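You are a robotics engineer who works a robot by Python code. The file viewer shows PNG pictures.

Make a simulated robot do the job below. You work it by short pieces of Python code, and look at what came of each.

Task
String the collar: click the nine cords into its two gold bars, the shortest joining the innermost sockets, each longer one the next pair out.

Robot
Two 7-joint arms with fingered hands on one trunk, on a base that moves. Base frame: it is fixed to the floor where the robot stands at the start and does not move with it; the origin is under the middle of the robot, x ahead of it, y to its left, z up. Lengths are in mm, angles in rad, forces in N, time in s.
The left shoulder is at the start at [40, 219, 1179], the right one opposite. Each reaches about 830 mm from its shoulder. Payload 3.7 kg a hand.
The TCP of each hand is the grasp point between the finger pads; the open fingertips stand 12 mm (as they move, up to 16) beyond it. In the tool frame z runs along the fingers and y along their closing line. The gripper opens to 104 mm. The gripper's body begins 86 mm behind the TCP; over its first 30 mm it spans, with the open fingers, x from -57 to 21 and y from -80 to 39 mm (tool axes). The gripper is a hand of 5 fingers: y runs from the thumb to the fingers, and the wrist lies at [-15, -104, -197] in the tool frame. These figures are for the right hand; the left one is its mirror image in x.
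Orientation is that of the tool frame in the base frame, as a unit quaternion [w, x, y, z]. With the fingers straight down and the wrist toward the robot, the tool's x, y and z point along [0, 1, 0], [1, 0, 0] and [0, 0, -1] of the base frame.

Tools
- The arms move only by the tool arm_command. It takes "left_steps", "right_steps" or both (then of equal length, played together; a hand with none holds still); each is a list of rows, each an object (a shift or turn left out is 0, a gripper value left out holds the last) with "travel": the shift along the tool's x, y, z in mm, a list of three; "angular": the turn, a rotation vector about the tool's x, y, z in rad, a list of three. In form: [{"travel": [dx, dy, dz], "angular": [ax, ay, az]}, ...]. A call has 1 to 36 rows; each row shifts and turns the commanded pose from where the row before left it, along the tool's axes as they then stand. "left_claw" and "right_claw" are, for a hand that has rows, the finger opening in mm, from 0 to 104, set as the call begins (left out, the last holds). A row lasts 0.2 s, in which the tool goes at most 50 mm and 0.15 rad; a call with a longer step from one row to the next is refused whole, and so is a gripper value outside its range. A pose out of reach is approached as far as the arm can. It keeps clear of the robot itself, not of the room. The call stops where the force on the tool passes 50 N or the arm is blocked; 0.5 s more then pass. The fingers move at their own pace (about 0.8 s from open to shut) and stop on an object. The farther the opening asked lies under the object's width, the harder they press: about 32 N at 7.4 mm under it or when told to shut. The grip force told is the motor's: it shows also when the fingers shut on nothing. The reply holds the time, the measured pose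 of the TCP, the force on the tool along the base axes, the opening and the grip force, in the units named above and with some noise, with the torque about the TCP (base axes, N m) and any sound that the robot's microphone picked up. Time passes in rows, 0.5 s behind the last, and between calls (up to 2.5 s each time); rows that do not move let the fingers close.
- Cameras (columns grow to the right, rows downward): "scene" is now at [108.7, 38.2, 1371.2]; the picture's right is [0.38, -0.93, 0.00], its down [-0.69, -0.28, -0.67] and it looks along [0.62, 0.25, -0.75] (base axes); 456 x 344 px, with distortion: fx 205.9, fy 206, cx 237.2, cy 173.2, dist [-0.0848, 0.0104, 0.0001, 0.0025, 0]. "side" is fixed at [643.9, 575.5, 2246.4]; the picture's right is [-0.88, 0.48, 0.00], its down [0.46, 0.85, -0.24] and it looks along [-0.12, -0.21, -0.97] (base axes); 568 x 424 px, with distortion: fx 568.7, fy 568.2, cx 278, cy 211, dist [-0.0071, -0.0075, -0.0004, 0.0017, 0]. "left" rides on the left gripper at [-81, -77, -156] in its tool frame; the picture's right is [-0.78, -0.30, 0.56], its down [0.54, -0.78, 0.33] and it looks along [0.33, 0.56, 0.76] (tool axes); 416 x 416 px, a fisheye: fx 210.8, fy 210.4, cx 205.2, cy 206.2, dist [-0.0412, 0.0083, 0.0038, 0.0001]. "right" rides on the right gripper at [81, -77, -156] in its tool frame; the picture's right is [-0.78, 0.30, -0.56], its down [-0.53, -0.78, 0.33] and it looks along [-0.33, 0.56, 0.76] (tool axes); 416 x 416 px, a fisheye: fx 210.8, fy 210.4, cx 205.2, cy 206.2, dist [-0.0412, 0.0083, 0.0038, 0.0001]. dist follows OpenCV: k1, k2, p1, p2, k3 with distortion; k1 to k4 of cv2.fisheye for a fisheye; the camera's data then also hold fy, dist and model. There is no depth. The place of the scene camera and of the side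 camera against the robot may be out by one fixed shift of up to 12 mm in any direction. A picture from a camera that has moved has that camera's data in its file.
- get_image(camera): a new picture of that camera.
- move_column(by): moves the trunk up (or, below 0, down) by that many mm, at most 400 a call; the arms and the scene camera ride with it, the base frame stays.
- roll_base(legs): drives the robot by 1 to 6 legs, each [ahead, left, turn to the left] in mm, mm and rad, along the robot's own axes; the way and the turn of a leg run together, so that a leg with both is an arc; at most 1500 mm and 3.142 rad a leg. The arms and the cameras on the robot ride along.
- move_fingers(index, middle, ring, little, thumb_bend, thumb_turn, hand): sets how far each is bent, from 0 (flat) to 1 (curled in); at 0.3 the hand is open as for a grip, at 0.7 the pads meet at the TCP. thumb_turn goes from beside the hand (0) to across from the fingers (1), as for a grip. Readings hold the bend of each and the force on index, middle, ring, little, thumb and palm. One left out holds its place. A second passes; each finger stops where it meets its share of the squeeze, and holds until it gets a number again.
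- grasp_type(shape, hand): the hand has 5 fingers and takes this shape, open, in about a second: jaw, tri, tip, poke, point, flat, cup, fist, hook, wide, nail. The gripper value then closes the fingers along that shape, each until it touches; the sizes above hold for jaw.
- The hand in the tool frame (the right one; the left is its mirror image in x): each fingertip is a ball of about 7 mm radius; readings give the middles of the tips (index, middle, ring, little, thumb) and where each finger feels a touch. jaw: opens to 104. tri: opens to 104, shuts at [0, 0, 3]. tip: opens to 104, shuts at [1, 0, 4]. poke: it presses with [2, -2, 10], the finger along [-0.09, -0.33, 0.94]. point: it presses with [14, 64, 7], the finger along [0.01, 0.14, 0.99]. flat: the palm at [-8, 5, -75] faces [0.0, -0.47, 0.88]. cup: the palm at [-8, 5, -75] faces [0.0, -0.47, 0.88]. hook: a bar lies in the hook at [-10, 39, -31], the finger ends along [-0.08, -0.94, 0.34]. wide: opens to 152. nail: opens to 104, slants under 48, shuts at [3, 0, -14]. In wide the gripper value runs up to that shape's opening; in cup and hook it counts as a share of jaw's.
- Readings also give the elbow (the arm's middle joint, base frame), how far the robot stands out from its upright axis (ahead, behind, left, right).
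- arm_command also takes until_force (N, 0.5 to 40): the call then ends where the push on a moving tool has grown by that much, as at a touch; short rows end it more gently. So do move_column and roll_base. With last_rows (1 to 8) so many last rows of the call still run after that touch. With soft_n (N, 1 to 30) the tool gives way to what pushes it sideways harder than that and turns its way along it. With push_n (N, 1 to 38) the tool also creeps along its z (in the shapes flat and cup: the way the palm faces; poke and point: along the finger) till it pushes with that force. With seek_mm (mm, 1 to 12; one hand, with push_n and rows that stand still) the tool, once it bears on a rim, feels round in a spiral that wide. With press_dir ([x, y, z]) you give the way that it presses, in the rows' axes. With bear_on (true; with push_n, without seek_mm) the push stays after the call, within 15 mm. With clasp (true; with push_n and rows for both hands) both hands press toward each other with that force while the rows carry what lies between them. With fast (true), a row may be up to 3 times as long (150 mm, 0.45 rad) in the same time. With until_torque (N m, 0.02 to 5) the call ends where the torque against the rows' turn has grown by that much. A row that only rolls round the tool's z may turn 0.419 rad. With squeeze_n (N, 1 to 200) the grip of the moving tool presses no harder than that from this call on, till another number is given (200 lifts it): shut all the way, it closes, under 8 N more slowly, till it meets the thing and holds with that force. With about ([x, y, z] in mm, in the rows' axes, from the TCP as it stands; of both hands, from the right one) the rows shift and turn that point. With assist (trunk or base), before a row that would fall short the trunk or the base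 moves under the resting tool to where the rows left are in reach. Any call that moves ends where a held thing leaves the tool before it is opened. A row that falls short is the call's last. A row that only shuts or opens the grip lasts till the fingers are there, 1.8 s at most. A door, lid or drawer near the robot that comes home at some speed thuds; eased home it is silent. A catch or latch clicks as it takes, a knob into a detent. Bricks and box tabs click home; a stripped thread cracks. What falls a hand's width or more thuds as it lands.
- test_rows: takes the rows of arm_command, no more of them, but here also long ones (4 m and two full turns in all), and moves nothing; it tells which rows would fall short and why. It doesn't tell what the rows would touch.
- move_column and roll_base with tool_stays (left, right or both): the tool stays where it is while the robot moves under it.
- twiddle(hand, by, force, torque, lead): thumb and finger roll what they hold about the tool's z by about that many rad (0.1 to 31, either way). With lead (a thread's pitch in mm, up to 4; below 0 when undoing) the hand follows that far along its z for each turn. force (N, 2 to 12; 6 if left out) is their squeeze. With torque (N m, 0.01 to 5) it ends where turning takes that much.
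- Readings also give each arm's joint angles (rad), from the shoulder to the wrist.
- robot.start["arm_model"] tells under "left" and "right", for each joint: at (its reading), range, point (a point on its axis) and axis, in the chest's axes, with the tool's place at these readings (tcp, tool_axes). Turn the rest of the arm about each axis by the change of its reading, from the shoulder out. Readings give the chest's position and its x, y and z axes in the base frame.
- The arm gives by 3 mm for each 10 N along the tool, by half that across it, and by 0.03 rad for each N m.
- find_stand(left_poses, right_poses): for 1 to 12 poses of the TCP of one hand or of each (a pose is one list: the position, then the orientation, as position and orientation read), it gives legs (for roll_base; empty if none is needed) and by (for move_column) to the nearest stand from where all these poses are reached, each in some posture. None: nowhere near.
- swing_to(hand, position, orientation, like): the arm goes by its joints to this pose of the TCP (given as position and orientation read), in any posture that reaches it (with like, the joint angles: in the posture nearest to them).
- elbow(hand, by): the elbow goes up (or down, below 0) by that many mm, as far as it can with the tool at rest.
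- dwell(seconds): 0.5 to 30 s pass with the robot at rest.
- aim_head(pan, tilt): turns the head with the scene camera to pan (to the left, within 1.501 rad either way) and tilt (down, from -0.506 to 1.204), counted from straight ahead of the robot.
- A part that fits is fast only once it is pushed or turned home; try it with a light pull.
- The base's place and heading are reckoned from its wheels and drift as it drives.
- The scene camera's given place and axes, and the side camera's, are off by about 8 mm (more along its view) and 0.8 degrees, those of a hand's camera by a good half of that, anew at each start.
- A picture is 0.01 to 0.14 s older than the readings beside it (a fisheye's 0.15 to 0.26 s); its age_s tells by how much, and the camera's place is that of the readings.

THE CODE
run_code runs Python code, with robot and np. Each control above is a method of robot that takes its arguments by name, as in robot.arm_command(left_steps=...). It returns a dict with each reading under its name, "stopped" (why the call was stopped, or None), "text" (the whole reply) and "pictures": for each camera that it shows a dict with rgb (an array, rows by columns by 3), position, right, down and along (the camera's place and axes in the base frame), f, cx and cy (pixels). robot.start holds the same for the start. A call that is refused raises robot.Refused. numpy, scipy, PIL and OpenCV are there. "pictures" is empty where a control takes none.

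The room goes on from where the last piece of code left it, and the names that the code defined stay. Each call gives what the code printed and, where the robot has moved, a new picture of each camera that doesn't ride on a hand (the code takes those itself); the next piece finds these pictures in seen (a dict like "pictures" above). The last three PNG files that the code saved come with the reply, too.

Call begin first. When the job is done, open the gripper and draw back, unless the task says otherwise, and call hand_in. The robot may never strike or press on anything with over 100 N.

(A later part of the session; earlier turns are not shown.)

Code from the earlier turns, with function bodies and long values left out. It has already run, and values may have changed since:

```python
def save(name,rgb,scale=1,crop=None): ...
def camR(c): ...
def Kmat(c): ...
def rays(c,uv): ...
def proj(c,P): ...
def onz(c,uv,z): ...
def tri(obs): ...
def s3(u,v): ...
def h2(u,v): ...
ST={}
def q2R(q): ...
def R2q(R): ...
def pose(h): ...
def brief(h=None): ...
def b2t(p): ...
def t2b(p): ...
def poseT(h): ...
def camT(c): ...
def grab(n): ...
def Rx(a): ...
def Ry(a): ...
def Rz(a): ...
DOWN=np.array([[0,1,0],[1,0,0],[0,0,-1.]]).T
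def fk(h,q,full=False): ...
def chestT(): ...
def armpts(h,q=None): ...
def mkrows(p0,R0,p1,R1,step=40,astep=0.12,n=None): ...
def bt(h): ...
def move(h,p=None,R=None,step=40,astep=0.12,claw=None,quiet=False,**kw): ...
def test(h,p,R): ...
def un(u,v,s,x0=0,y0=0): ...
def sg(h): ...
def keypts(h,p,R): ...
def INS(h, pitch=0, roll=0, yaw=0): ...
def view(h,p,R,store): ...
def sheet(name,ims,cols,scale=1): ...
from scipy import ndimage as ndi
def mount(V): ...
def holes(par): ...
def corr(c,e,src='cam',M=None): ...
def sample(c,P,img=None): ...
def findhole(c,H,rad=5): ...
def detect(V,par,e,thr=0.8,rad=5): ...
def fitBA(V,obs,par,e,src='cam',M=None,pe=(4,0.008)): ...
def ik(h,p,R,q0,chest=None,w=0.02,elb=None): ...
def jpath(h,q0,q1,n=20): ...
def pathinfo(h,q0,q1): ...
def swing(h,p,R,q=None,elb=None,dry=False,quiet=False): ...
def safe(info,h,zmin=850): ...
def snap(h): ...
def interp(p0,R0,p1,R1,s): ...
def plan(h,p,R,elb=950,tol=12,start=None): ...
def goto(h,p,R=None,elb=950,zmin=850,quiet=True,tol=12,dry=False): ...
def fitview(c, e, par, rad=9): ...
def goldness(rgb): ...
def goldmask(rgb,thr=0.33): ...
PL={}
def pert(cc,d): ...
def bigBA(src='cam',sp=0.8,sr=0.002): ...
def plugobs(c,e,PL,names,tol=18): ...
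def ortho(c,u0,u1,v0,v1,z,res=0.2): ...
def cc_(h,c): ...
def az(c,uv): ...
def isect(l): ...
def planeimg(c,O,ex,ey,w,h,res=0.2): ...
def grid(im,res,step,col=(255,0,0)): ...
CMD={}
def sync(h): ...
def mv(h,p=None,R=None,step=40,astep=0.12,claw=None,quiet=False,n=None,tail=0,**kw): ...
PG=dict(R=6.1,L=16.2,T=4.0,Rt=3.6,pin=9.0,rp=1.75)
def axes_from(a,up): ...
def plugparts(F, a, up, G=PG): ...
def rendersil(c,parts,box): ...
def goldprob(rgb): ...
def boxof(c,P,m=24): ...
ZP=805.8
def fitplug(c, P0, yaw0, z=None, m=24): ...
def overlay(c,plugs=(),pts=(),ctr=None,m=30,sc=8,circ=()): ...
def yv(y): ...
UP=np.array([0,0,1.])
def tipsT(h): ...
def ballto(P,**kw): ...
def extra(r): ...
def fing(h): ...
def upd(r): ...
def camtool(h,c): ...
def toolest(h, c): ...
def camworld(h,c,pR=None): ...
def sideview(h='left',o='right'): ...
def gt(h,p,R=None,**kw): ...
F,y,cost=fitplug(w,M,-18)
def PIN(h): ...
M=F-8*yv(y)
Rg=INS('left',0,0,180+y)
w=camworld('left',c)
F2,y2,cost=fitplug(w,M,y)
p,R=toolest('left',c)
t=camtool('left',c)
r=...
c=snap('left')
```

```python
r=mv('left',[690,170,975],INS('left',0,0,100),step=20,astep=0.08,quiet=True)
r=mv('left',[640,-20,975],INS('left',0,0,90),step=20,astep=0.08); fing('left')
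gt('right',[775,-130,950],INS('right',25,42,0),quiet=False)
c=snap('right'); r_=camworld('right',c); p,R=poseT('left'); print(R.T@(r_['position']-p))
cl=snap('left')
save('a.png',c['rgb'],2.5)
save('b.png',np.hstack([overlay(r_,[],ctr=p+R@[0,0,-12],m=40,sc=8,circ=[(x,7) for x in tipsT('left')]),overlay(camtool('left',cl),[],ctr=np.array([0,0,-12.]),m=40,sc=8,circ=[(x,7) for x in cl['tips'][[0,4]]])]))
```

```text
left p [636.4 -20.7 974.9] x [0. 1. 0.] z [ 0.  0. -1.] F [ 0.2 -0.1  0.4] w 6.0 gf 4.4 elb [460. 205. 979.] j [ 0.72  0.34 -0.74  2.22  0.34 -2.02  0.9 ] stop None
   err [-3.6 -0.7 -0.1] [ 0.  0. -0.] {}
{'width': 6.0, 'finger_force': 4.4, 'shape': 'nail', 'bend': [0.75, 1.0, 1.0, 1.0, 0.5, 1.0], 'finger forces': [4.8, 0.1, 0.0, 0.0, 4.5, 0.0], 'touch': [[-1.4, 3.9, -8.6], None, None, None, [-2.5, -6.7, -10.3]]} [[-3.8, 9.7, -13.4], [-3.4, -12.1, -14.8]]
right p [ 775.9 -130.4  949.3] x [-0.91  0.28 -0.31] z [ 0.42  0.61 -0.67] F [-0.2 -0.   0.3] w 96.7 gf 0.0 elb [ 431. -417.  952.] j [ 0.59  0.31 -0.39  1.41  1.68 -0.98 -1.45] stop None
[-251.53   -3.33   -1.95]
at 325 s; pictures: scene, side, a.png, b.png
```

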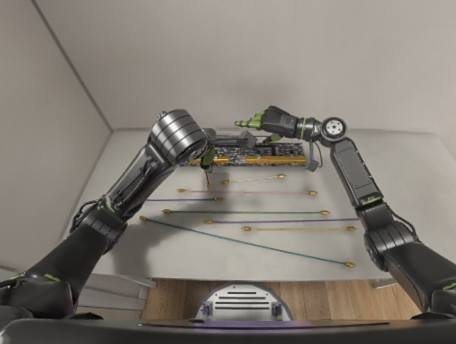

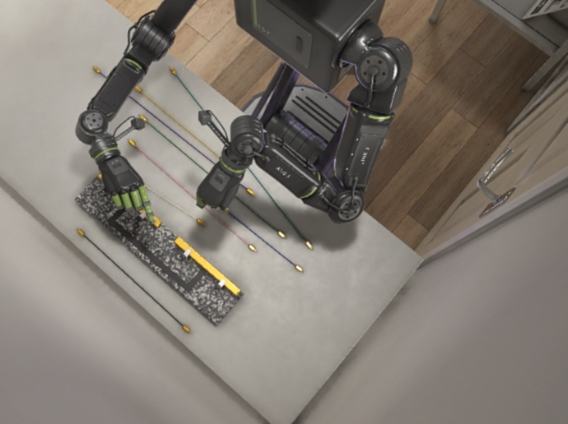

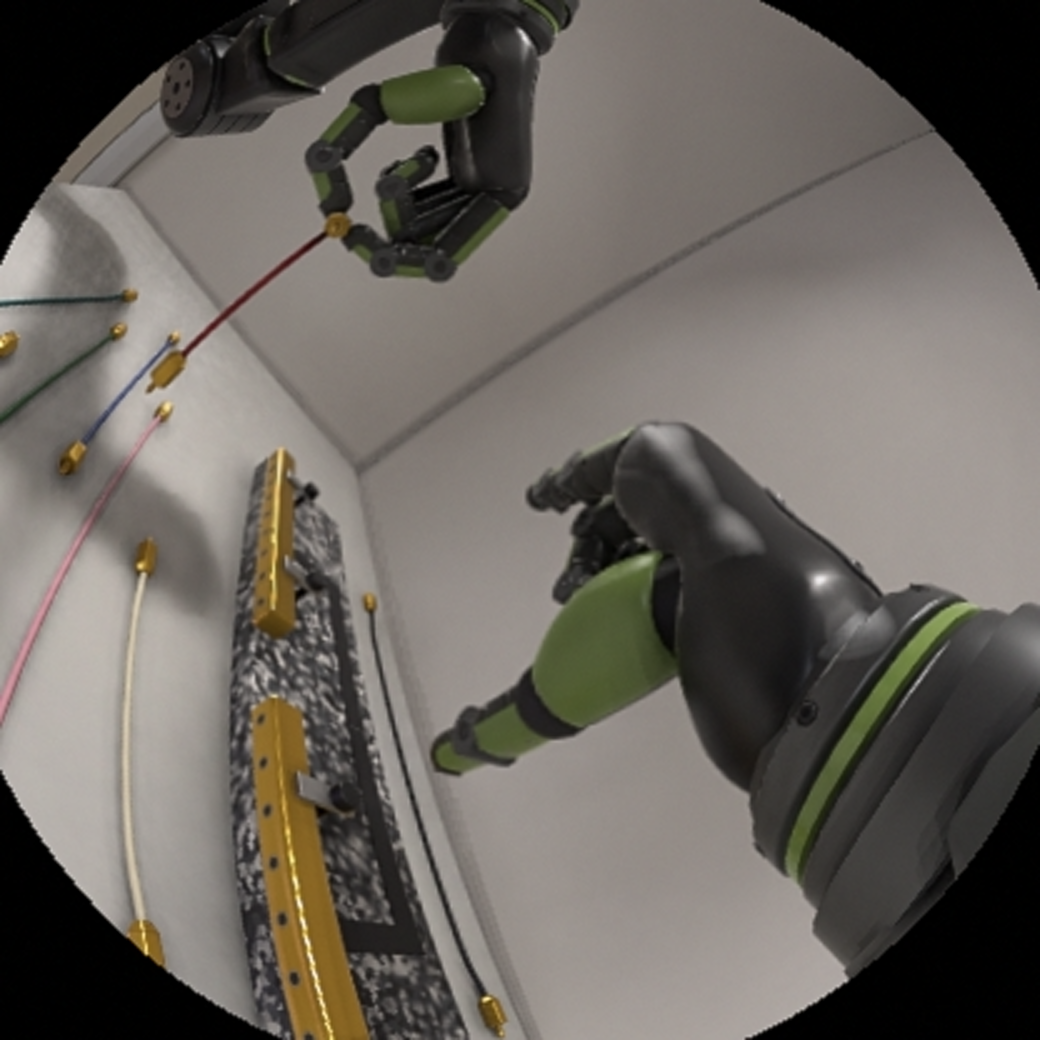

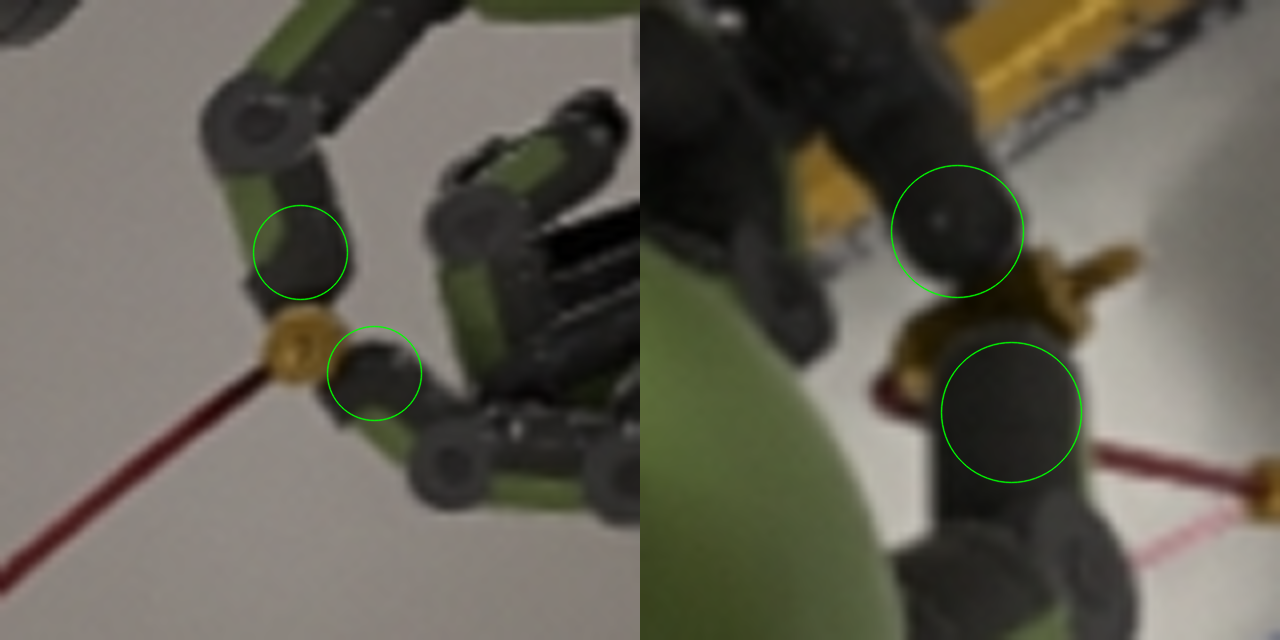

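```python
gt('right',[640,-350,990],Rz(10)@DOWN)
Rd=INS('left',0,0,90)
mv('left',[720,200,975],Rd,step=20,quiet=True)
mv('left',[790,305,960],Rd,step=15,tail=3)
mv('left',[790,290,915],Rd,step=8,quiet=True)
mv('left',[790,235,850],Rd,step=10,quiet=True)
mv('left',[790,205,803],Rd,step=8); fing('left')
o=[]
for sq in (8,12,18,25):
    r=mv('left',claw=0,squeeze_n=sq,tail=5,quiet=True); print(sq,r['stopped'],extra(r)); fing('left')
    c=snap('left'); o.append(overlay(camtool('left',c),[],ctr=np.array([0,0,-12.]),m=30,sc=7))
    if not ST.get('left_touch'): break
sheet('a.png',o,4,1)
```

```text
left p [788.  305.8 958.6] x [0. 1. 0.] z [ 0.  0. -1.] F [ 0.3  0.7 -0.9] w 6.1 gf 5.2 elb [ 410.  335. 1045.] j [ 0.74  0.8  -0.29  1.44  0.81 -1.36  0.1 ] stop None
   err [-2.   0.8 -1.4] [ 0.  0. -0.] {}
left p [788.8 204.3 802.3] x [0. 1. 0.] z [ 0.  0. -1.] F [ 0.7 -0.4  0.8] w 6.1 gf 5.2 elb [398. 281. 973.] j [ 0.52  0.58 -0.41  1.41  0.53 -1.09  0.27] stop None
   err [-1.2 -0.7 -0.7] [ 0.  0. -0.] {}
{'width': 6.1, 'finger_force': 5.2, 'shape': 'nail', 'bend': [0.75, 1.0, 1.0, 1.0, 0.5, 1.0], 'finger forces': [4.5, 0.0, 0.0, 0.1, 4.4, 0.1], 'touch': [[-2.4, 3.4, -9.1], None, None, None, [-2.1, -6.6, -10.6]]} [[-4.2, 9.5, -14.3], [-4.0, -13.4, -14.9]]
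8 None {}
{'width': 6.0, 'finger_force': 7.7, 'shape': 'nail', 'bend': [0.75, 1.0, 1.0, 1.0, 0.5, 1.0], 'finger forces': [7.1, 0.0, 0.0, 0.1, 7.0, 0.1], 'touch': [[-0.9, 2.8, -9.2], None, None, None, [-2.0, -6.6, -10.1]]} [[-4.2, 9.5, -14.3], [-2.1, -11.8, -15.0]]
12 None {}
{'width': 5.3, 'finger_force': 12.5, 'shape': 'nail', 'bend': [0.75, 1.0, 1.0, 1.0, 0.5, 1.0], 'finger forces': [10.5, 0.1, 0.0, 0.1, 10.7, 0.1], 'touch': [[-1.1, 4.0, -9.3], None, None, None, [-4.3, -6.9, -9.6]]} [[-4.2, 9.5, -14.3], [-2.1, -11.8, -15.0]]
18 None {}
{'width': 5.2, 'finger_force': 18.1, 'shape': 'nail', 'bend': [0.75, 1.0, 1.0, 1.0, 0.5, 1.0], 'finger forces': [15.2, 0.0, 0.0, 0.1, 15.7, 0.1], 'touch': [[-2.3, 4.3, -8.1], None, None, None, [-3.6, -6.5, -9.1]]} [[-4.2, 9.5, -14.3], [-2.1, -11.8, -15.0]]
25 None {}
{'width': 3.6, 'finger_force': 25.1, 'shape': 'nail', 'bend': [0.75, 1.0, 1.0, 1.0, 0.5, 1.0], 'finger forces': [22.5, 0.0, 0.0, 0.1, 23.2, 0.0], 'touch': [[-1.7, 3.6, -8.8], None, None, None, [-2.0, -7.1, -9.1]]} [[-3.5, 8.4, -12.3], [-3.4, -12.4, -14.1]]
at 351 s; pictures: scene, side, a.png
```

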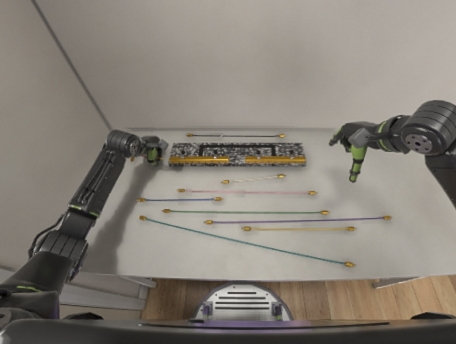

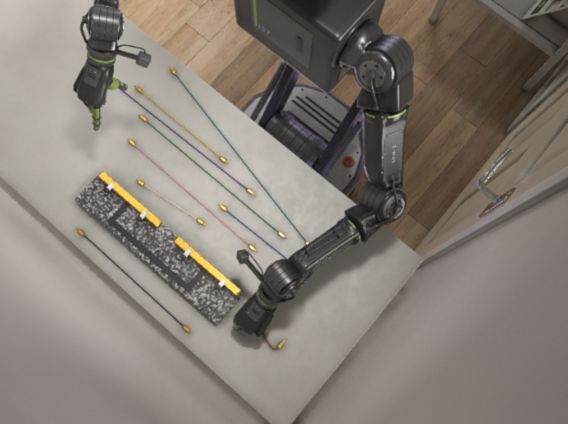

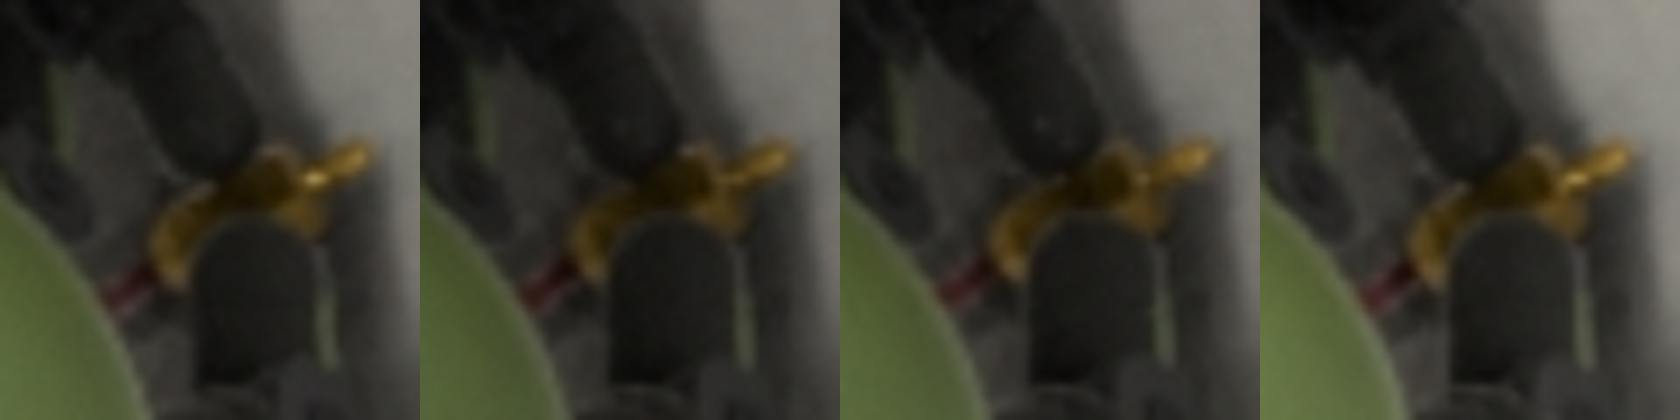

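```python
mv('left',[865,205,805],INS('left',0,0,105),step=10,claw=0,squeeze_n=10)
r=mv('left',CMD['left'][0]+[0,0,-14],step=1.5,until_force=2); fing('left')
mv('left',claw=24,tail=4,quiet=True)
mv('left',CMD['left'][0]+[0,0,25],step=10,quiet=True)
mv('left',[770,230,880],INS('left',0,0,105))
c=snap('left'); w=camworld('left',c); save('a.png',c['rgb'],2.5)
```

```text
left p [861.8 203.9 804. ] x [-0.26  0.97  0.  ] z [ 0.  0. -1.] F [-0.2 -0.2 -0.3] w 3.9 gf 9.6 elb [462. 222. 994.] j [ 0.76  0.38 -0.44  1.02  0.3  -1.06  0.46] stop None
   err [-3.2 -1.1 -1. ] [ 1. -1. -4.] {}
left p [865.1 204.4 796.6] x [-0.25  0.97  0.  ] z [ 0.  0. -1.] F [-0.8 -0.1  0.4] w 4.2 gf 9.8 elb [463. 218. 993.] j [ 0.76  0.37 -0.44  0.99  0.29 -1.03  0.45] stop stopped in row 7 (left hand): the force on the tool changed by as much as was asked; the commanded pose now lies on the row's line, as far along as the tool got
   err [ 0.1 -0.6  5.6] [ 0.  0. -5.] {}
{'width': 4.2, 'finger_force': 9.8, 'shape': 'nail', 'bend': [0.75, 1.0, 1.0, 1.0, 0.5, 1.0], 'finger forces': [12.0, 0.0, 0.0, 0.0, 11.6, 0.0], 'touch': [[-3.1, 3.9, -9.6], None, None, None, [-4.0, -7.1, -8.6]]} [[-5.4, 8.1, -13.3], [-2.5, -12.7, -14.5]]
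left p [769.2 231.4 880.7] x [-0.26  0.97  0.  ] z [ 0.  0. -1.] F [0.1 0.3 0. ] w 24.3 gf 0.1 elb [395. 287. 979.] j [ 0.53  0.61 -0.3   1.63  0.4  -1.4   0.52] stop None
   err [-0.8  1.4  0.7] [ 1. -4. -2.] {}
at 362 s; pictures: scene, side, a.png
```

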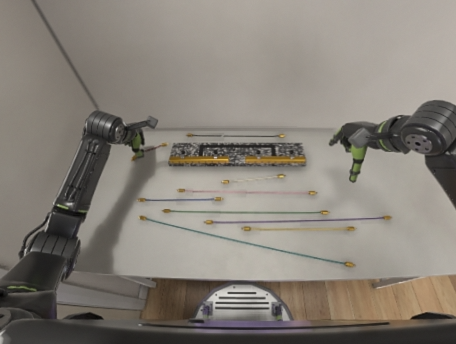

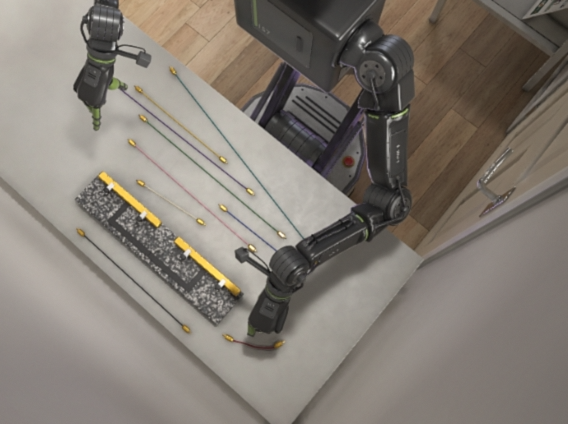

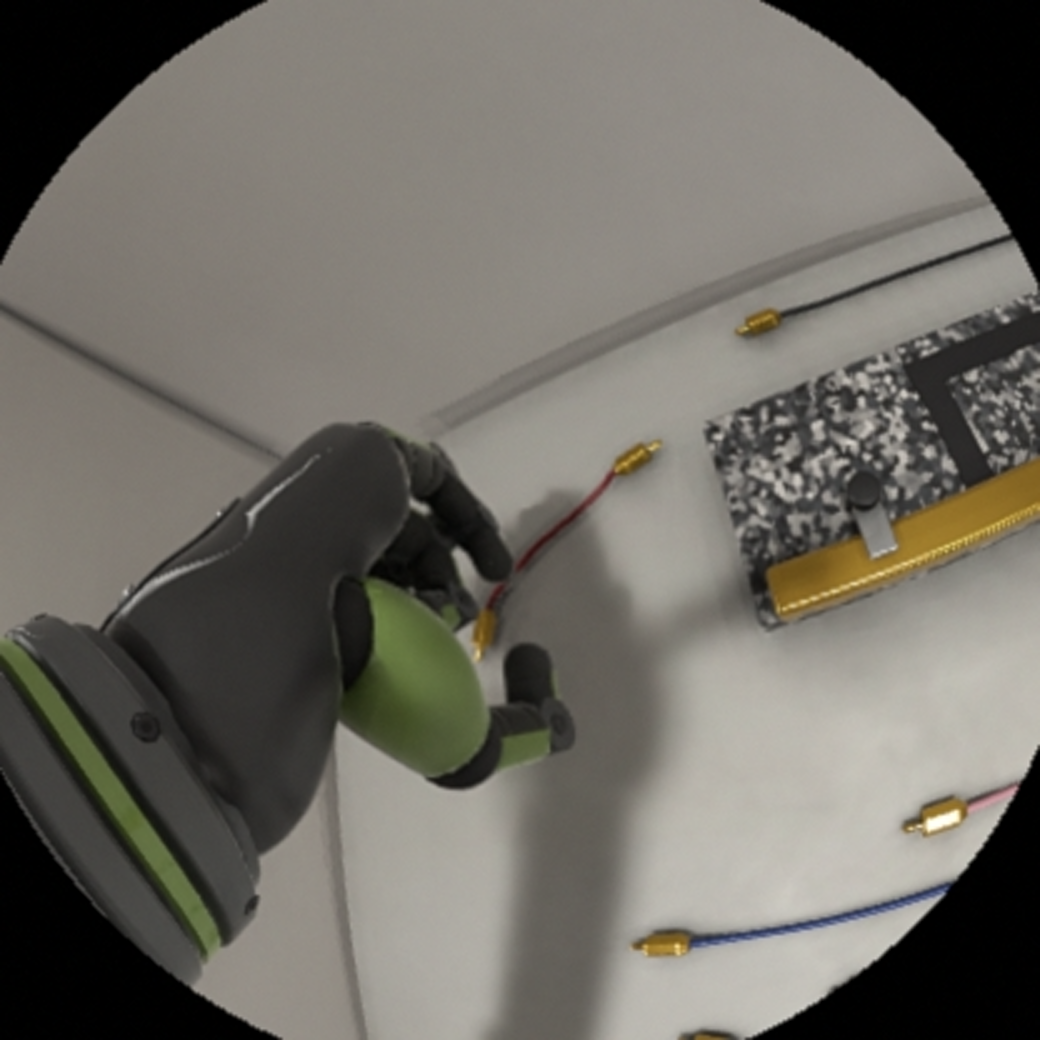

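```python
P0=onz(w,[un(485,630,2.5)],ZP)[0]; Fr,yr,cost=fitplug(w,P0,155); print('red L',Fr,yr,cost)
PY={'redL':(Fr-8*yv(yr),yr)}
def look(h,M,y,m=40,sc=6):
    c=snap(h); w=camworld(h,c); F,y2,cost=fitplug(w,M,y,m=22); p,R=toolest(h,c)
    im=overlay(w,[(F,yv(y2),UP)],ctr=F,m=m,sc=sc,circ=[(p+R@t,7) for t in c['tips'][[0,4]]])
    return F,y2,cost,im,p,R
BACK=10.0
def hover(h,M,y,op=22,rev=False):
    # from 45 mm above and a little aside: locate the plug
    Rg=INS(h,0,0,y+(180 if rev else 0)); s=sg(h)
    mv(h,np.r_[M[:2],ZP]-Rg@(PIN(h)+np.array([-10*s,14,42])),Rg,claw=op,step=25,quiet=True,tail=1)
    F,y2,cost,im,p,R=look(h,M,y); print('hover',F.round(1),round(y2,1),round(cost,3),'off',(p-CMD[h][0]).round(1))
    return F,y2,cost,im
def straddle(h,F,y,rev=False,side=0,back=BACK):
    Rg=INS(h,0,0,y+(180 if rev else 0)); M=F-back*yv(y)
    p,R=poseT(h)
    tgt=np.r_[M[:2],811.5]-Rg@(PIN(h)+[0,side,0])
    mv(h,tgt+[0,0,14],Rg,step=15,quiet=True)
    r=mv(h,tgt,Rg,step=4,until_force=3,quiet=True)
    F2,y2,cost,im,p,R=look(h,F-8*yv(y),y); d=R.T@(F2-back*yv(y2)-p)-PIN(h)
    print('straddle',F2.round(1),round(y2,1),round(cost,3),'plug off pinch (tool)',d.round(1),'z',p[2].round(1),r['stopped'])
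    return F2,y2,cost,im,d
def close(h,d=None,dy=0,sq=12):
    if d is not None:
        Rn=Rz(dy)@CMD[h][1]; mv(h,CMD[h][0]+CMD[h][1]@(PIN(h)+[d[0],d[1],0])-Rn@PIN(h),Rn,quiet=True)
    mv(h,push_n=3,tail=5,quiet=True); z0=poseT(h)[0][2]
    mv(h,claw=0,squeeze_n=5,push_n=3,tail=7,quiet=True); print('z at table',z0.round(1)); fing(h)
    r=mv(h,CMD[h][0]+[0,0,12],step=6,quiet=True)
    if not r['stopped']: r=mv(h,claw=0,squeeze_n=sq,tail=3,quiet=True)
    fing(h); c=snap(h)
    return overlay(camtool(h,c),[],ctr=np.array([0,0,-12.]),m=40,sc=6)
mv('left',[700,60,880],INS('left',0,0,97),quiet=True)
F,y,cost,i1=hover('left',PL['creamL'],97,op=21)
save('a.png',i1)
```

```text
red L [790.45 306.79 805.8 ] 160.6604032466104 0.10793675482273102
hover [691.3 -38.5 805.8] 96.7 0.057 off [-1.4 -0.5  0.6]
at 368 s; pictures: scene, side, a.png
```

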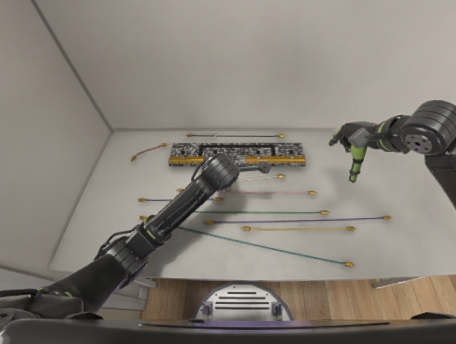

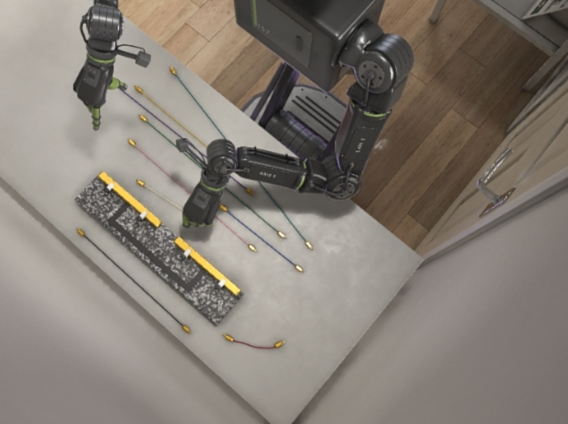

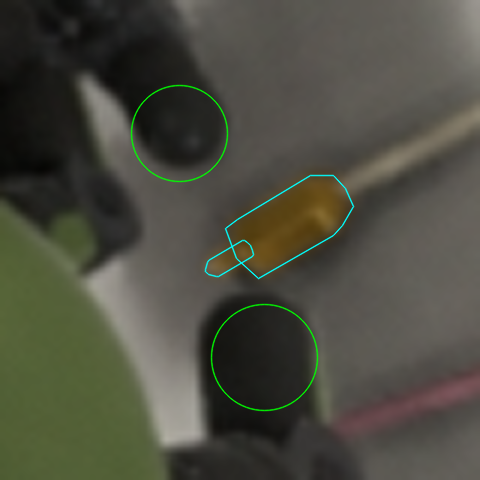

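```python
F,y2,cost,i2,d=straddle('left',F,y,side=1)
ims=[i1,i2]
if cost<0.3 and np.abs(d[:2]).max()<4 and not ST['stopped']:
    ims.append(close('left',d*[1,0,0]))
sheet('a.png',ims,3,1)
```

```text
straddle [691.7 -37.5 805.8] 95.7 0.049 plug off pinch (tool) [0.  3.4 6.7] z 798.5 None
z at table 793.0
{'width': 7.5, 'finger_force': 4.9, 'shape': 'nail', 'bend': [0.75, 0.99, 1.0, 1.0, 0.5, 1.0], 'finger forces': [6.7, 0.1, 0.0, 0.0, 5.3, 0.0], 'touch': [[-4.7, 7.4, -10.5], None, None, None, [-2.2, -8.4, -12.4]]} [[-4.0, 9.1, -14.5], [-3.5, -12.6, -14.7]]
{'width': 4.8, 'finger_force': 11.4, 'shape': 'nail', 'bend': [0.75, 1.0, 1.0, 1.0, 0.5, 1.0], 'finger forces': [11.0, 0.1, 0.0, 0.0, 11.7, 0.0], 'touch': [[-0.5, 2.4, -8.8], None, None, None, [-0.8, -6.4, -9.9]]} [[-4.6, 8.3, -12.7], [-3.5, -12.0, -14.5]]
at 379 s; pictures: scene, side, a.png
```

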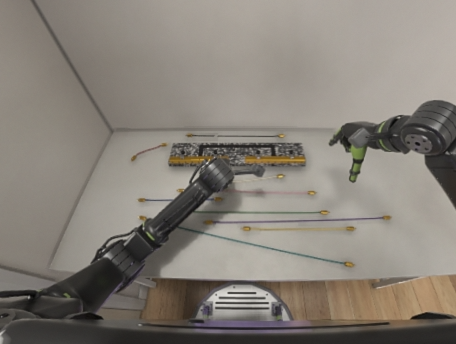

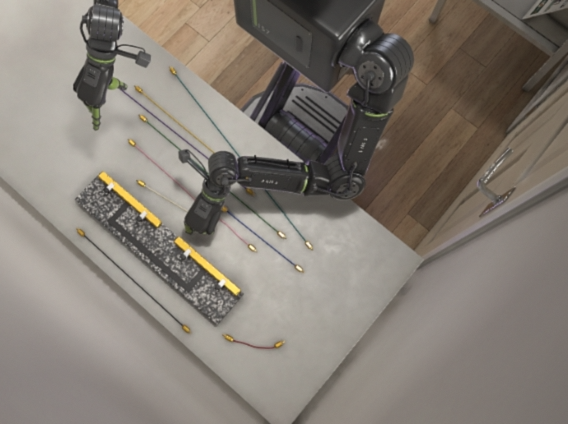

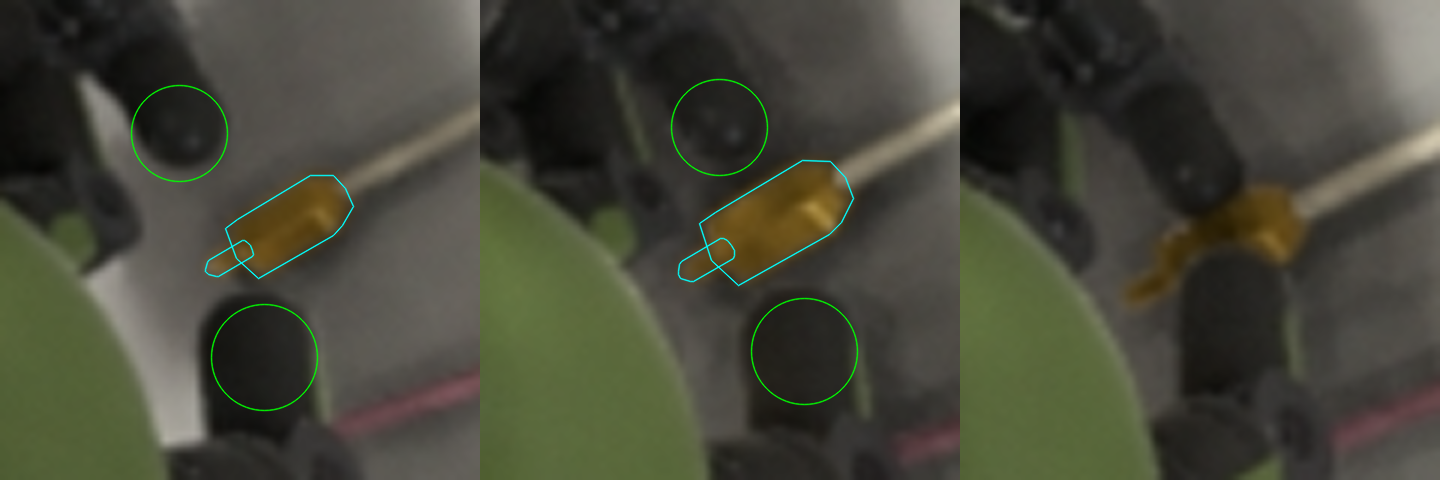

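```python
def setdown(h,op=22):
    mv(h,claw=0,squeeze_n=8,quiet=True)
    r=mv(h,np.r_[CMD[h][0][:2],791],step=1.5,until_force=2,quiet=True)
    mv(h,claw=op,tail=4,quiet=True)
    mv(h,CMD[h][0]+[0,0,30],step=10,quiet=True)
mv('left',[686,0,812],INS('left',0,0,90),step=15,quiet=True)
mv('left',[690,140,810],step=20,quiet=True)
mv('left',[700,235,804],step=20); fing('left')
setdown('left')
mv('left',[760,270,860],INS('left',0,0,140),quiet=True)
F,y,cost,i1=hover('left',*PY['redL'],op=22)
F,y2,cost,i2,d=straddle('left',F,y)
ims=[i1,i2]
if cost<0.3 and np.abs(d[:2]).max()<4 and not ST['stopped']:
    ims.append(close('left',d*[1,0.5,0]))
sheet('a.png',ims,3,1); bt('left')
```

```text
left p [699.6 235.4 802.3] x [0. 1. 0.] z [ 0.  0. -1.] F [ 0.7 -0.6 -0.2] w 4.8 gf 11.5 elb [ 318.  352. 1002.] j [ 0.28  0.89 -0.44  1.74  0.62 -1.02  0.49] stop None
   err [-0.4  0.4 -1.7] [ 3. -1. -3.] {}
{'width': 4.8, 'finger_force': 11.5, 'shape': 'nail', 'bend': [0.75, 1.0, 1.0, 1.0, 0.5, 1.0], 'finger forces': [11.5, 0.2, 0.0, 0.0, 11.2, 0.0], 'touch': [[-1.6, 3.4, -9.0], None, None, None, [-2.9, -7.0, -10.5]]} [[-3.8, 8.6, -13.3], [-3.5, -12.0, -14.5]]
left p [698.5 235.2 796.2] x [0. 1. 0.] z [ 0.  0. -1.] F [-0.2  0.1  0.5] w 5.2 gf 8.0 elb [ 317.  351. 1003.] j [ 0.27  0.88 -0.45  1.74  0.62 -1.    0.49] stop stopped in row 7 (left hand): the force on the tool changed by as much as was asked; the commanded pose now lies on the row's line, as far along as the tool got
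   err [-1.5  0.2  5.2] [ 0.  0. -3.] {}
hover [790.5 309.  805.8] 158.9 0.058 off [ 0.5  0.7 -0. ]
straddle [789.2 309.1 805.8] 157.8 0.059 plug off pinch (tool) [ 1.8 -1.3  6.6] z 798.4 None
z at table 792.7
{'width': 9.5, 'finger_force': 4.6, 'shape': 'nail', 'bend': [0.75, 0.99, 1.0, 1.0, 0.5, 1.0], 'finger forces': [4.9, 0.1, 0.0, 0.0, 3.9, 0.0], 'touch': [[-4.4, 7.8, -11.7], None, None, None, [-3.1, -7.1, -13.1]]} [[-3.6, 10.5, -14.9], [-3.1, -13.0, -15.4]]
{'width': 5.0, 'finger_force': 12.1, 'shape': 'nail', 'bend': [0.75, 1.0, 1.0, 1.0, 0.5, 1.0], 'finger forces': [11.9, 0.0, 0.1, 0.0, 12.4, 0.1], 'touch': [[-0.6, 3.7, -9.3], None, None, None, [-1.5, -7.5, -10.0]]} [[-4.4, 9.2, -13.7], [-2.7, -12.3, -15.4]]
left p [795.7 306.1 801.3] x [-0.93  0.36 -0.  ] z [ 0. -0. -1.] F [ 0.5  0.  -0.5] w 5.0 gf 12.2 elb [450. 241. 988.] j [ 0.72  0.44 -0.43  1.08 -0.02 -1.5   1.33] stop None
at 406 s; pictures: scene, side, a.png
```

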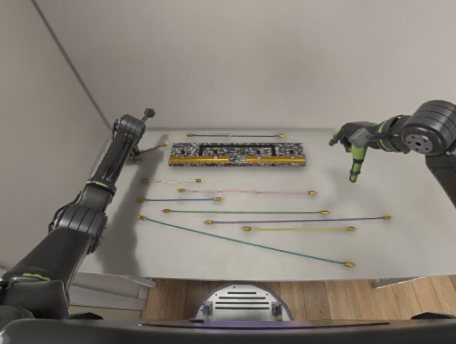

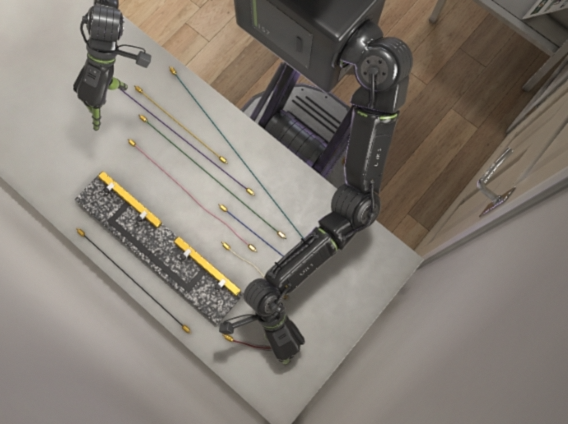

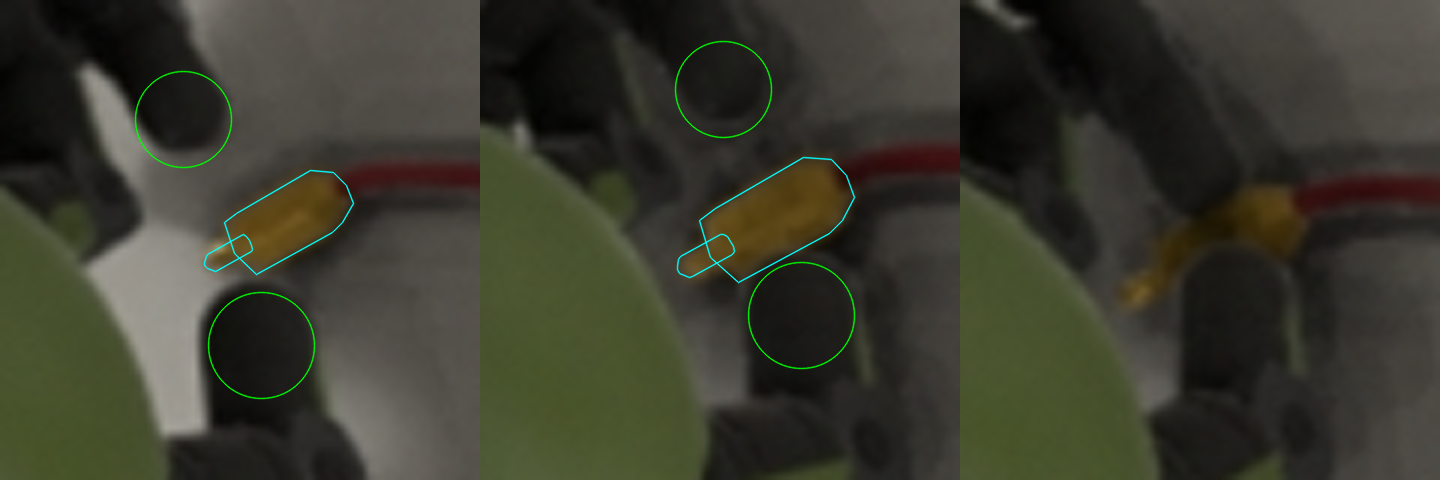

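```python
mv('left',[780,290,900],INS('left',0,0,140),step=15,quiet=True)
mv('left',[720,200,965],INS('left',0,0,110),step=20,quiet=True)
mv('left',[680,0,965],INS('left',0,0,80),step=25,quiet=True)
mv('left',[660,-120,965],INS('left',0,0,60),step=20,tail=3,claw=0,squeeze_n=20); fing('left')
def avgsnap(h,n=3):
    c=snap(h); ims=[c['rgb'].astype(np.float32)]+[grab(h)['rgb'].astype(np.float32) for _ in range(n-1)]
    c['rgb']=np.clip(np.mean(ims,0)+0.5,0,255).astype(np.uint8); return c
c=avgsnap('left'); t=camtool('left',c)
F0=np.array([7,-1.5,-8.7]); a0=np.array([1.,0,0]); upT=np.array([0,1.,0])
im=overlay(t,[(F0,a0,upT)],ctr=np.array([0,0,-10.]),m=25,sc=16)
im2=overlay(t,[],ctr=np.array([0,0,-10.]),m=25,sc=16)
save('a.png',np.hstack([im,np.clip((im2/255.)**0.6*280,0,255).astype(np.uint8)]))
```

```text
left p [ 659.2 -122.8  963.5] x [ 0.5   0.86 -0.  ] z [-0.  0. -1.] F [-0.7 -0.8  0.2] w 3.6 gf 20.0 elb [481. 165. 996.] j [ 0.82  0.22 -0.84  1.96  0.53 -1.7   0.56] stop None
   err [-0.8 -2.8 -1.5] [ 1.  4. -2.] {}
{'width': 3.6, 'finger_force': 20.0, 'shape': 'nail', 'bend': [0.75, 1.0, 1.0, 1.0, 0.5, 1.0], 'finger forces': [18.4, 0.0, 0.0, 0.1, 19.4, 0.0], 'touch': [[-1.2, 3.4, -8.7], None, None, None, [-1.9, -7.3, -9.9]]} [[-3.8, 8.0, -13.5], [-1.9, -12.3, -15.5]]
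at 417 s; pictures: scene, side, a.png
```

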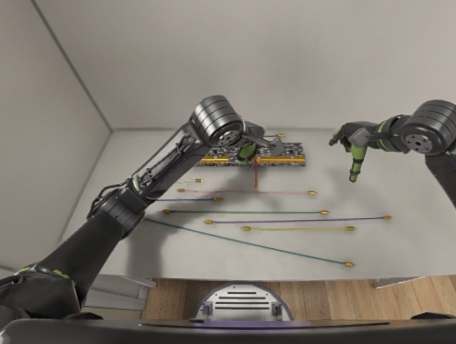

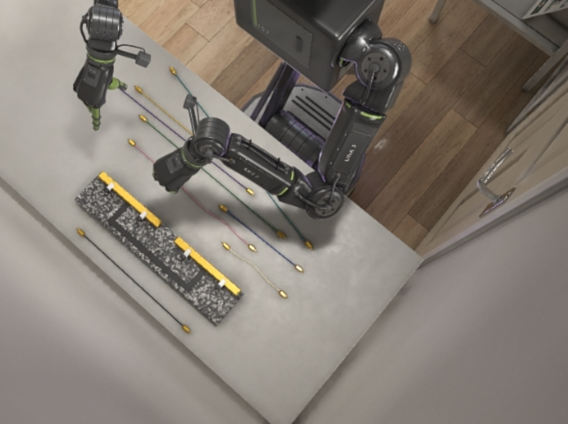

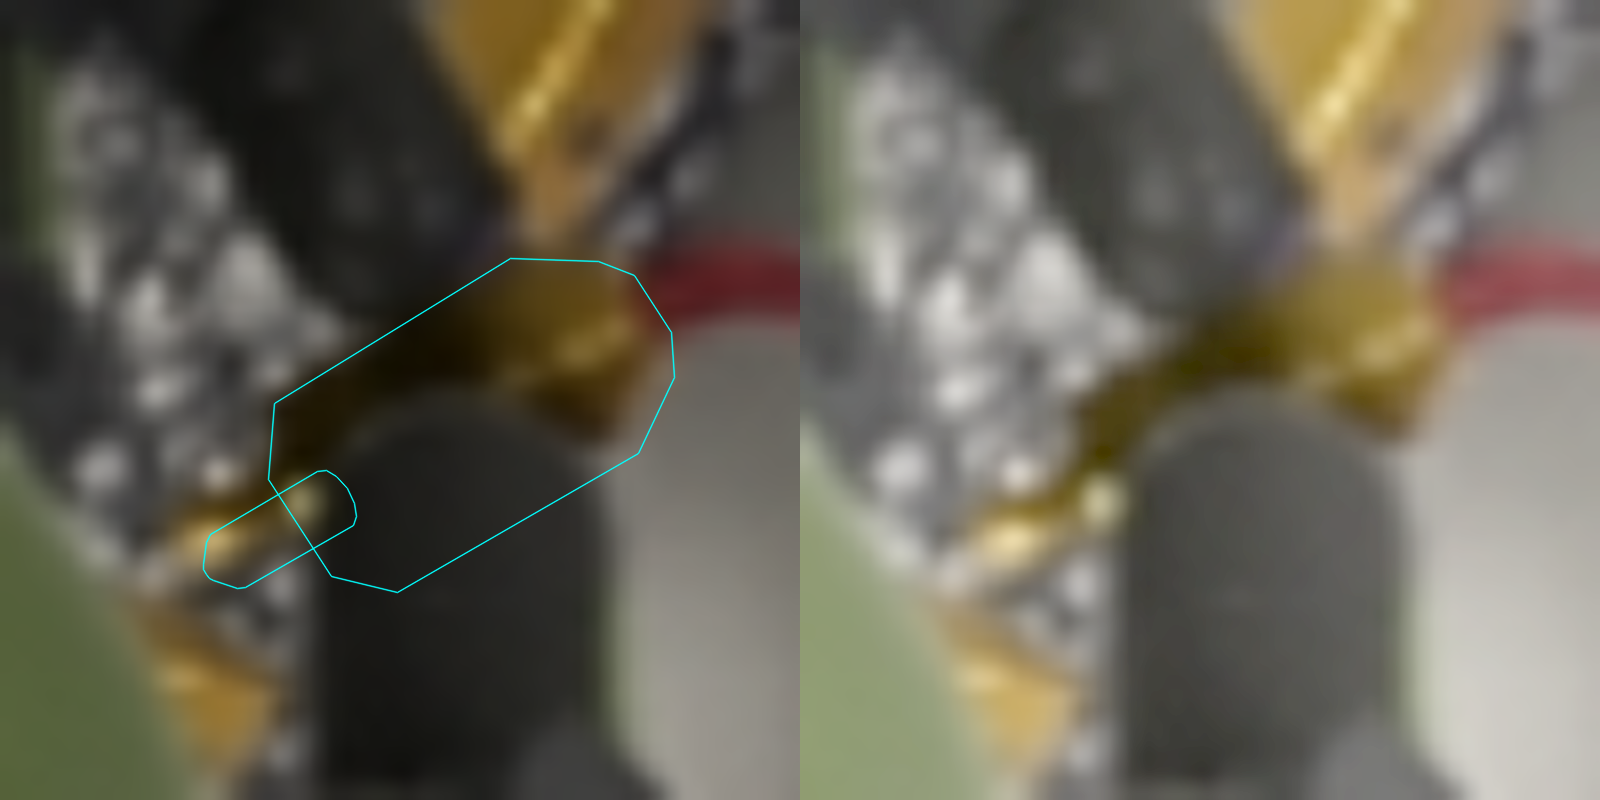

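```python
upd(robot.grasp_type(shape='nail',hand='right')); mv('right',claw=22,tail=4,quiet=True)
mv('left',[590,-40,975],INS('left',0,10,0),step=25,tail=2)
gt('right',[745,-90,900],INS('right',25,42,0),quiet=False)
cl=avgsnap('left'); cr=avgsnap('right')
def twoview(cl,cr,F0,a0,h='left',o='right',sc=12,m=25):
    t=camtool(h,cl); p,R=toolest(h,cl); w=camworld(o,cr)
    return np.hstack([overlay(t,[(F0,a0,upT)],ctr=F0-8*a0,m=m,sc=sc),overlay(w,[(p+R@F0,R@a0,R@upT)],ctr=p+R@(F0-8*a0),m=m,sc=sc)])
save('a.png',twoview(cl,cr,F0,a0,sc=14)); save('b.png',cr['rgb'],2)
```

```text
left p [587.7 -42.1 976.2] x [ 1.   -0.   -0.01] z [-0.01 -0.18 -0.98] F [0.3 0.1 0.2] w 3.6 gf 20.3 elb [ 431.  281. 1001.] j [ 0.7   0.59 -0.58  2.01  1.5  -1.47 -0.56] stop None
   err [-2.3 -2.1  1.2] [-3.  7. -0.] {}
right p [744.6 -90.2 899.8] x [-0.9   0.28 -0.32] z [ 0.43  0.6  -0.68] F [-0.9  0.4 -0.8] w 23.0 gf 0.0 elb [ 412. -424.  946.] j [ 0.53  0.35 -0.6   1.44  1.78 -0.76 -1.54] stop None
at 431 s; pictures: scene, side, a.png, b.png
```

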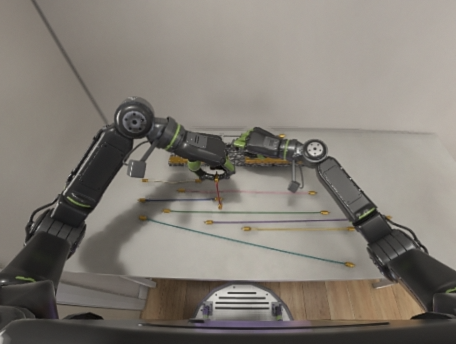

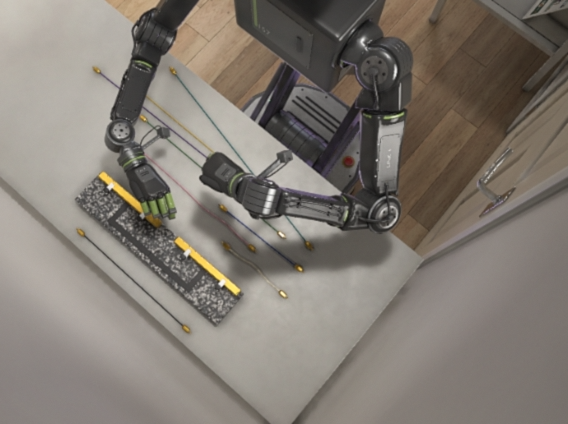

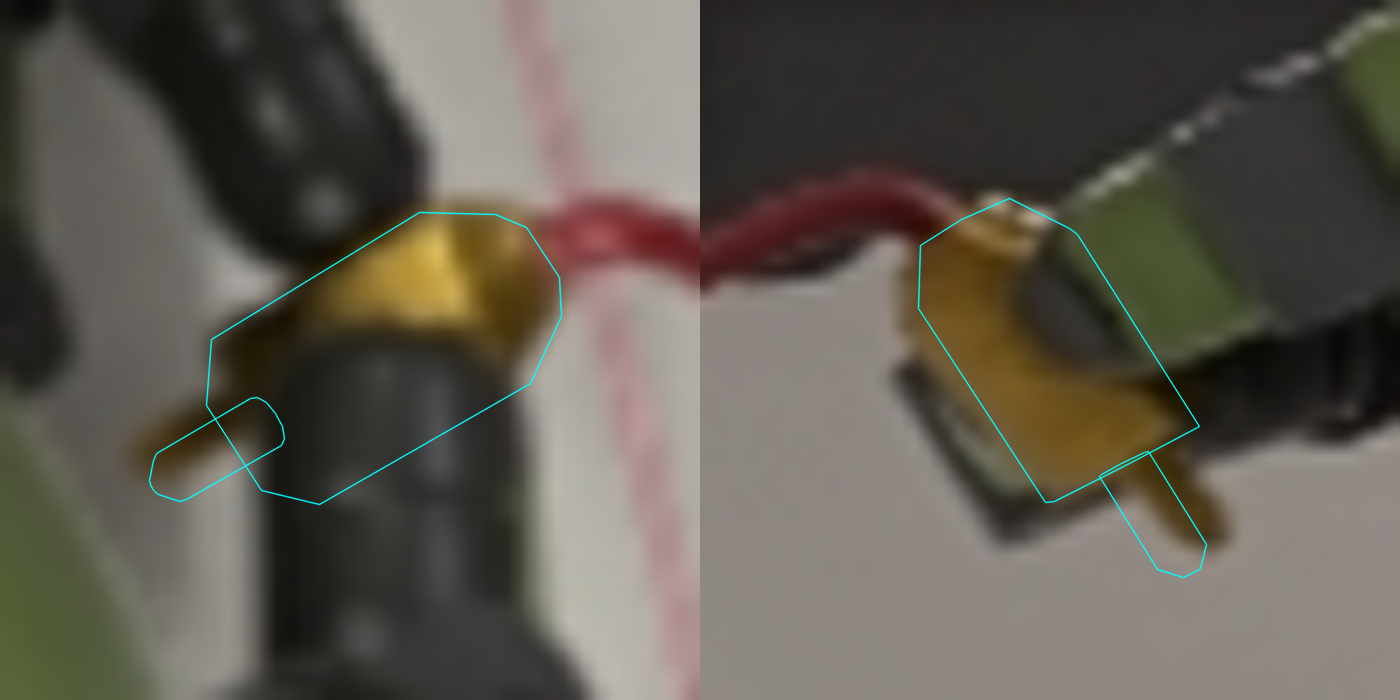

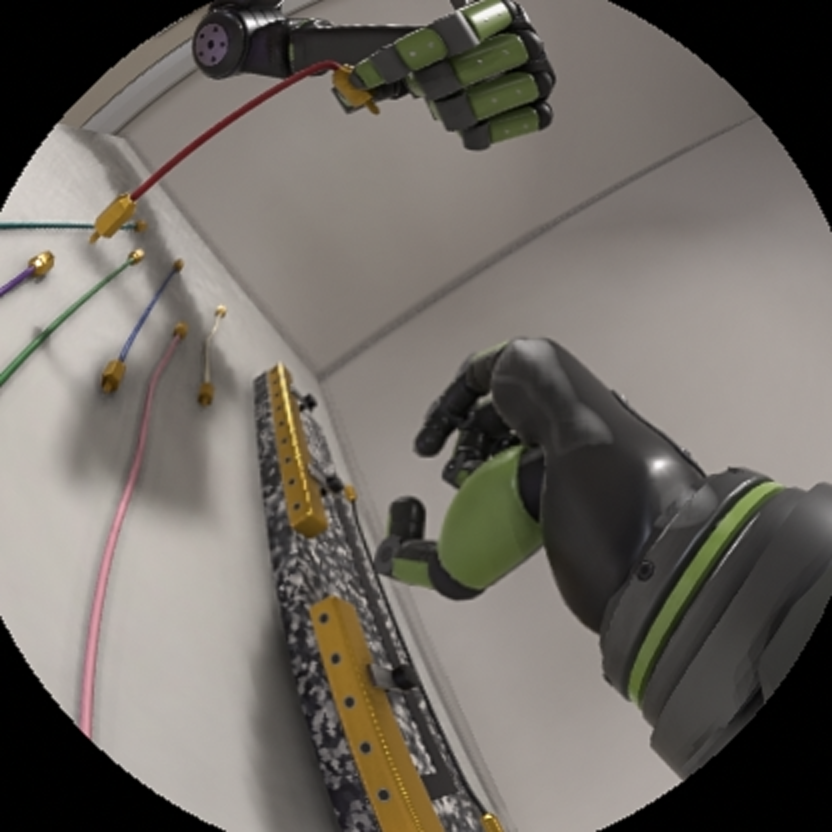

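```python
def goldprob2(rgb):
    f=rgb.astype(np.float32); g=(f[...,0]-f[...,2])/(f[...,0]+f[...,2]+12); hue=(f[...,1]-f[...,2])/(f[...,0]-f[...,2]+1e-3)
    return np.clip((g-0.14)/0.36,0,1)*np.clip((hue-0.25)/0.15,0,1)*np.clip((1.05-hue)/0.15,0,1)
def fingermask(rgb,thr=62):
    f=rgb.astype(np.float32); G=goldprob2(rgb)
    m=((f.max(-1)<thr)|(f[...,1]>f[...,0]+6))&(G<0.5)
    return m
def gn(res,x,steps,prior=None,it=25,lam=0.02):
    x=np.array(x,float); steps=np.array(steps,float)
    for i in range(it):
        r=res(x); J=np.stack([(res(x+d)-res(x-d))/(2*s) for d,s in zip(np.diag(steps),steps)],1)
        dx=-np.linalg.solve(J.T@J+lam*np.eye(len(x)),J.T@r); x=x+np.clip(dx,-5*steps,5*steps)*0.8
        if np.abs(dx/steps).max()<0.05: break
    return x,np.sqrt(np.diag(np.linalg.inv(J.T@J+1e-9*np.eye(len(x)))))
def adir(h,ay,az): a=np.array([-sg(h),ay,az]); return a/np.linalg.norm(a)
def prep(c,cam,ctr,m=22):
    box=boxof(cam,ctr,m); rgb=c['rgb'][box[1]:box[3],box[0]:box[2]]
    G=goldprob2(rgb); W=1-ndi.binary_dilation(fingermask(rgb),iterations=1)*(G<0.8)
    return box,G,W
def fit2(h,cl,crs,F0,G_=PG):
    o='right' if h=='left' else 'left'
    t=camtool(h,cl); b0,G0,W0=prep(cl,t,F0+[8*sg(h),0,0]); views=[]
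    for cr,(p,R) in crs:
        w=camworld(o,cr); w2=dict(w); w2['position']=R.T@(w['position']-p)
        for k in('right','down','along'): w2[k]=R.T@w[k]
        views.append((w2,*prep(cr,w2,F0+[8*sg(h),0,0])))
    def res(x):
        a=adir(h,x[3]/15,x[4]/15); out=[((rendersil(t,plugparts(x[:3],a,upT,G_),b0)-G0)*W0).ravel()]
        for i,(w,b,G,W) in enumerate(views):
            d=x[5+3*i:8+3*i]; out.append(((rendersil(w,plugparts(x[:3]+d,a,upT,G_),b)-G)*W).ravel()); out.append(d*0.5)
        return np.concatenate(out)
    x,sd=gn(res,np.r_[F0,0,0,np.zeros(3*len(views))],[0.3]*(5+3*len(views)))
    return x[:3],adir(h,x[3]/15,x[4]/15),x[5:],(res(x)**2).sum(),sd
for pin in (8,8.5,9):
    G_=dict(PG,pin=pin); Ff,af,dd,co,sd=fit2('left',cl,[(cr,toolest('left',cl))],F0,G_); print(pin,Ff,af,dd,co,'tip',Ff+af*pin,sd[:5])
save('a.png',twoview(cl,cr,Ff,af,sc=14))
p,R=toolest('left',cl); w=camworld('right',cr); print(R.T@(w['position']-p))
im=grid(planeimg(w,p+R@np.array([-30,20,-70]),R[:,0],R[:,2],100,80,0.1),0.1,10); save('b.png',im)
```

```text
8 [ 8.87  0.92 -6.57] [ 0.99 -0.01 -0.13] [-1.85  0.1  -2.19] 28.193983995690623 tip [16.8   0.84 -7.62] [0.97 1.   1.85 0.62 0.63]
8.5 [ 8.9   1.02 -6.39] [ 0.99 -0.01 -0.13] [-2.    0.04 -2.32] 30.410808317597983 tip [17.33  0.97 -7.46] [0.97 0.99 1.85 0.61 0.61]
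9 [ 8.83  1.05 -6.35] [ 0.99  0.   -0.11] [-2.01 -0.03 -2.34] 33.27643680033995 tip [17.77  1.07 -7.37] [0.96 0.97 1.83 0.58 0.59]
[ 12.64 176.24  81.15]
at 431 s; pictures: a.png, b.png
```

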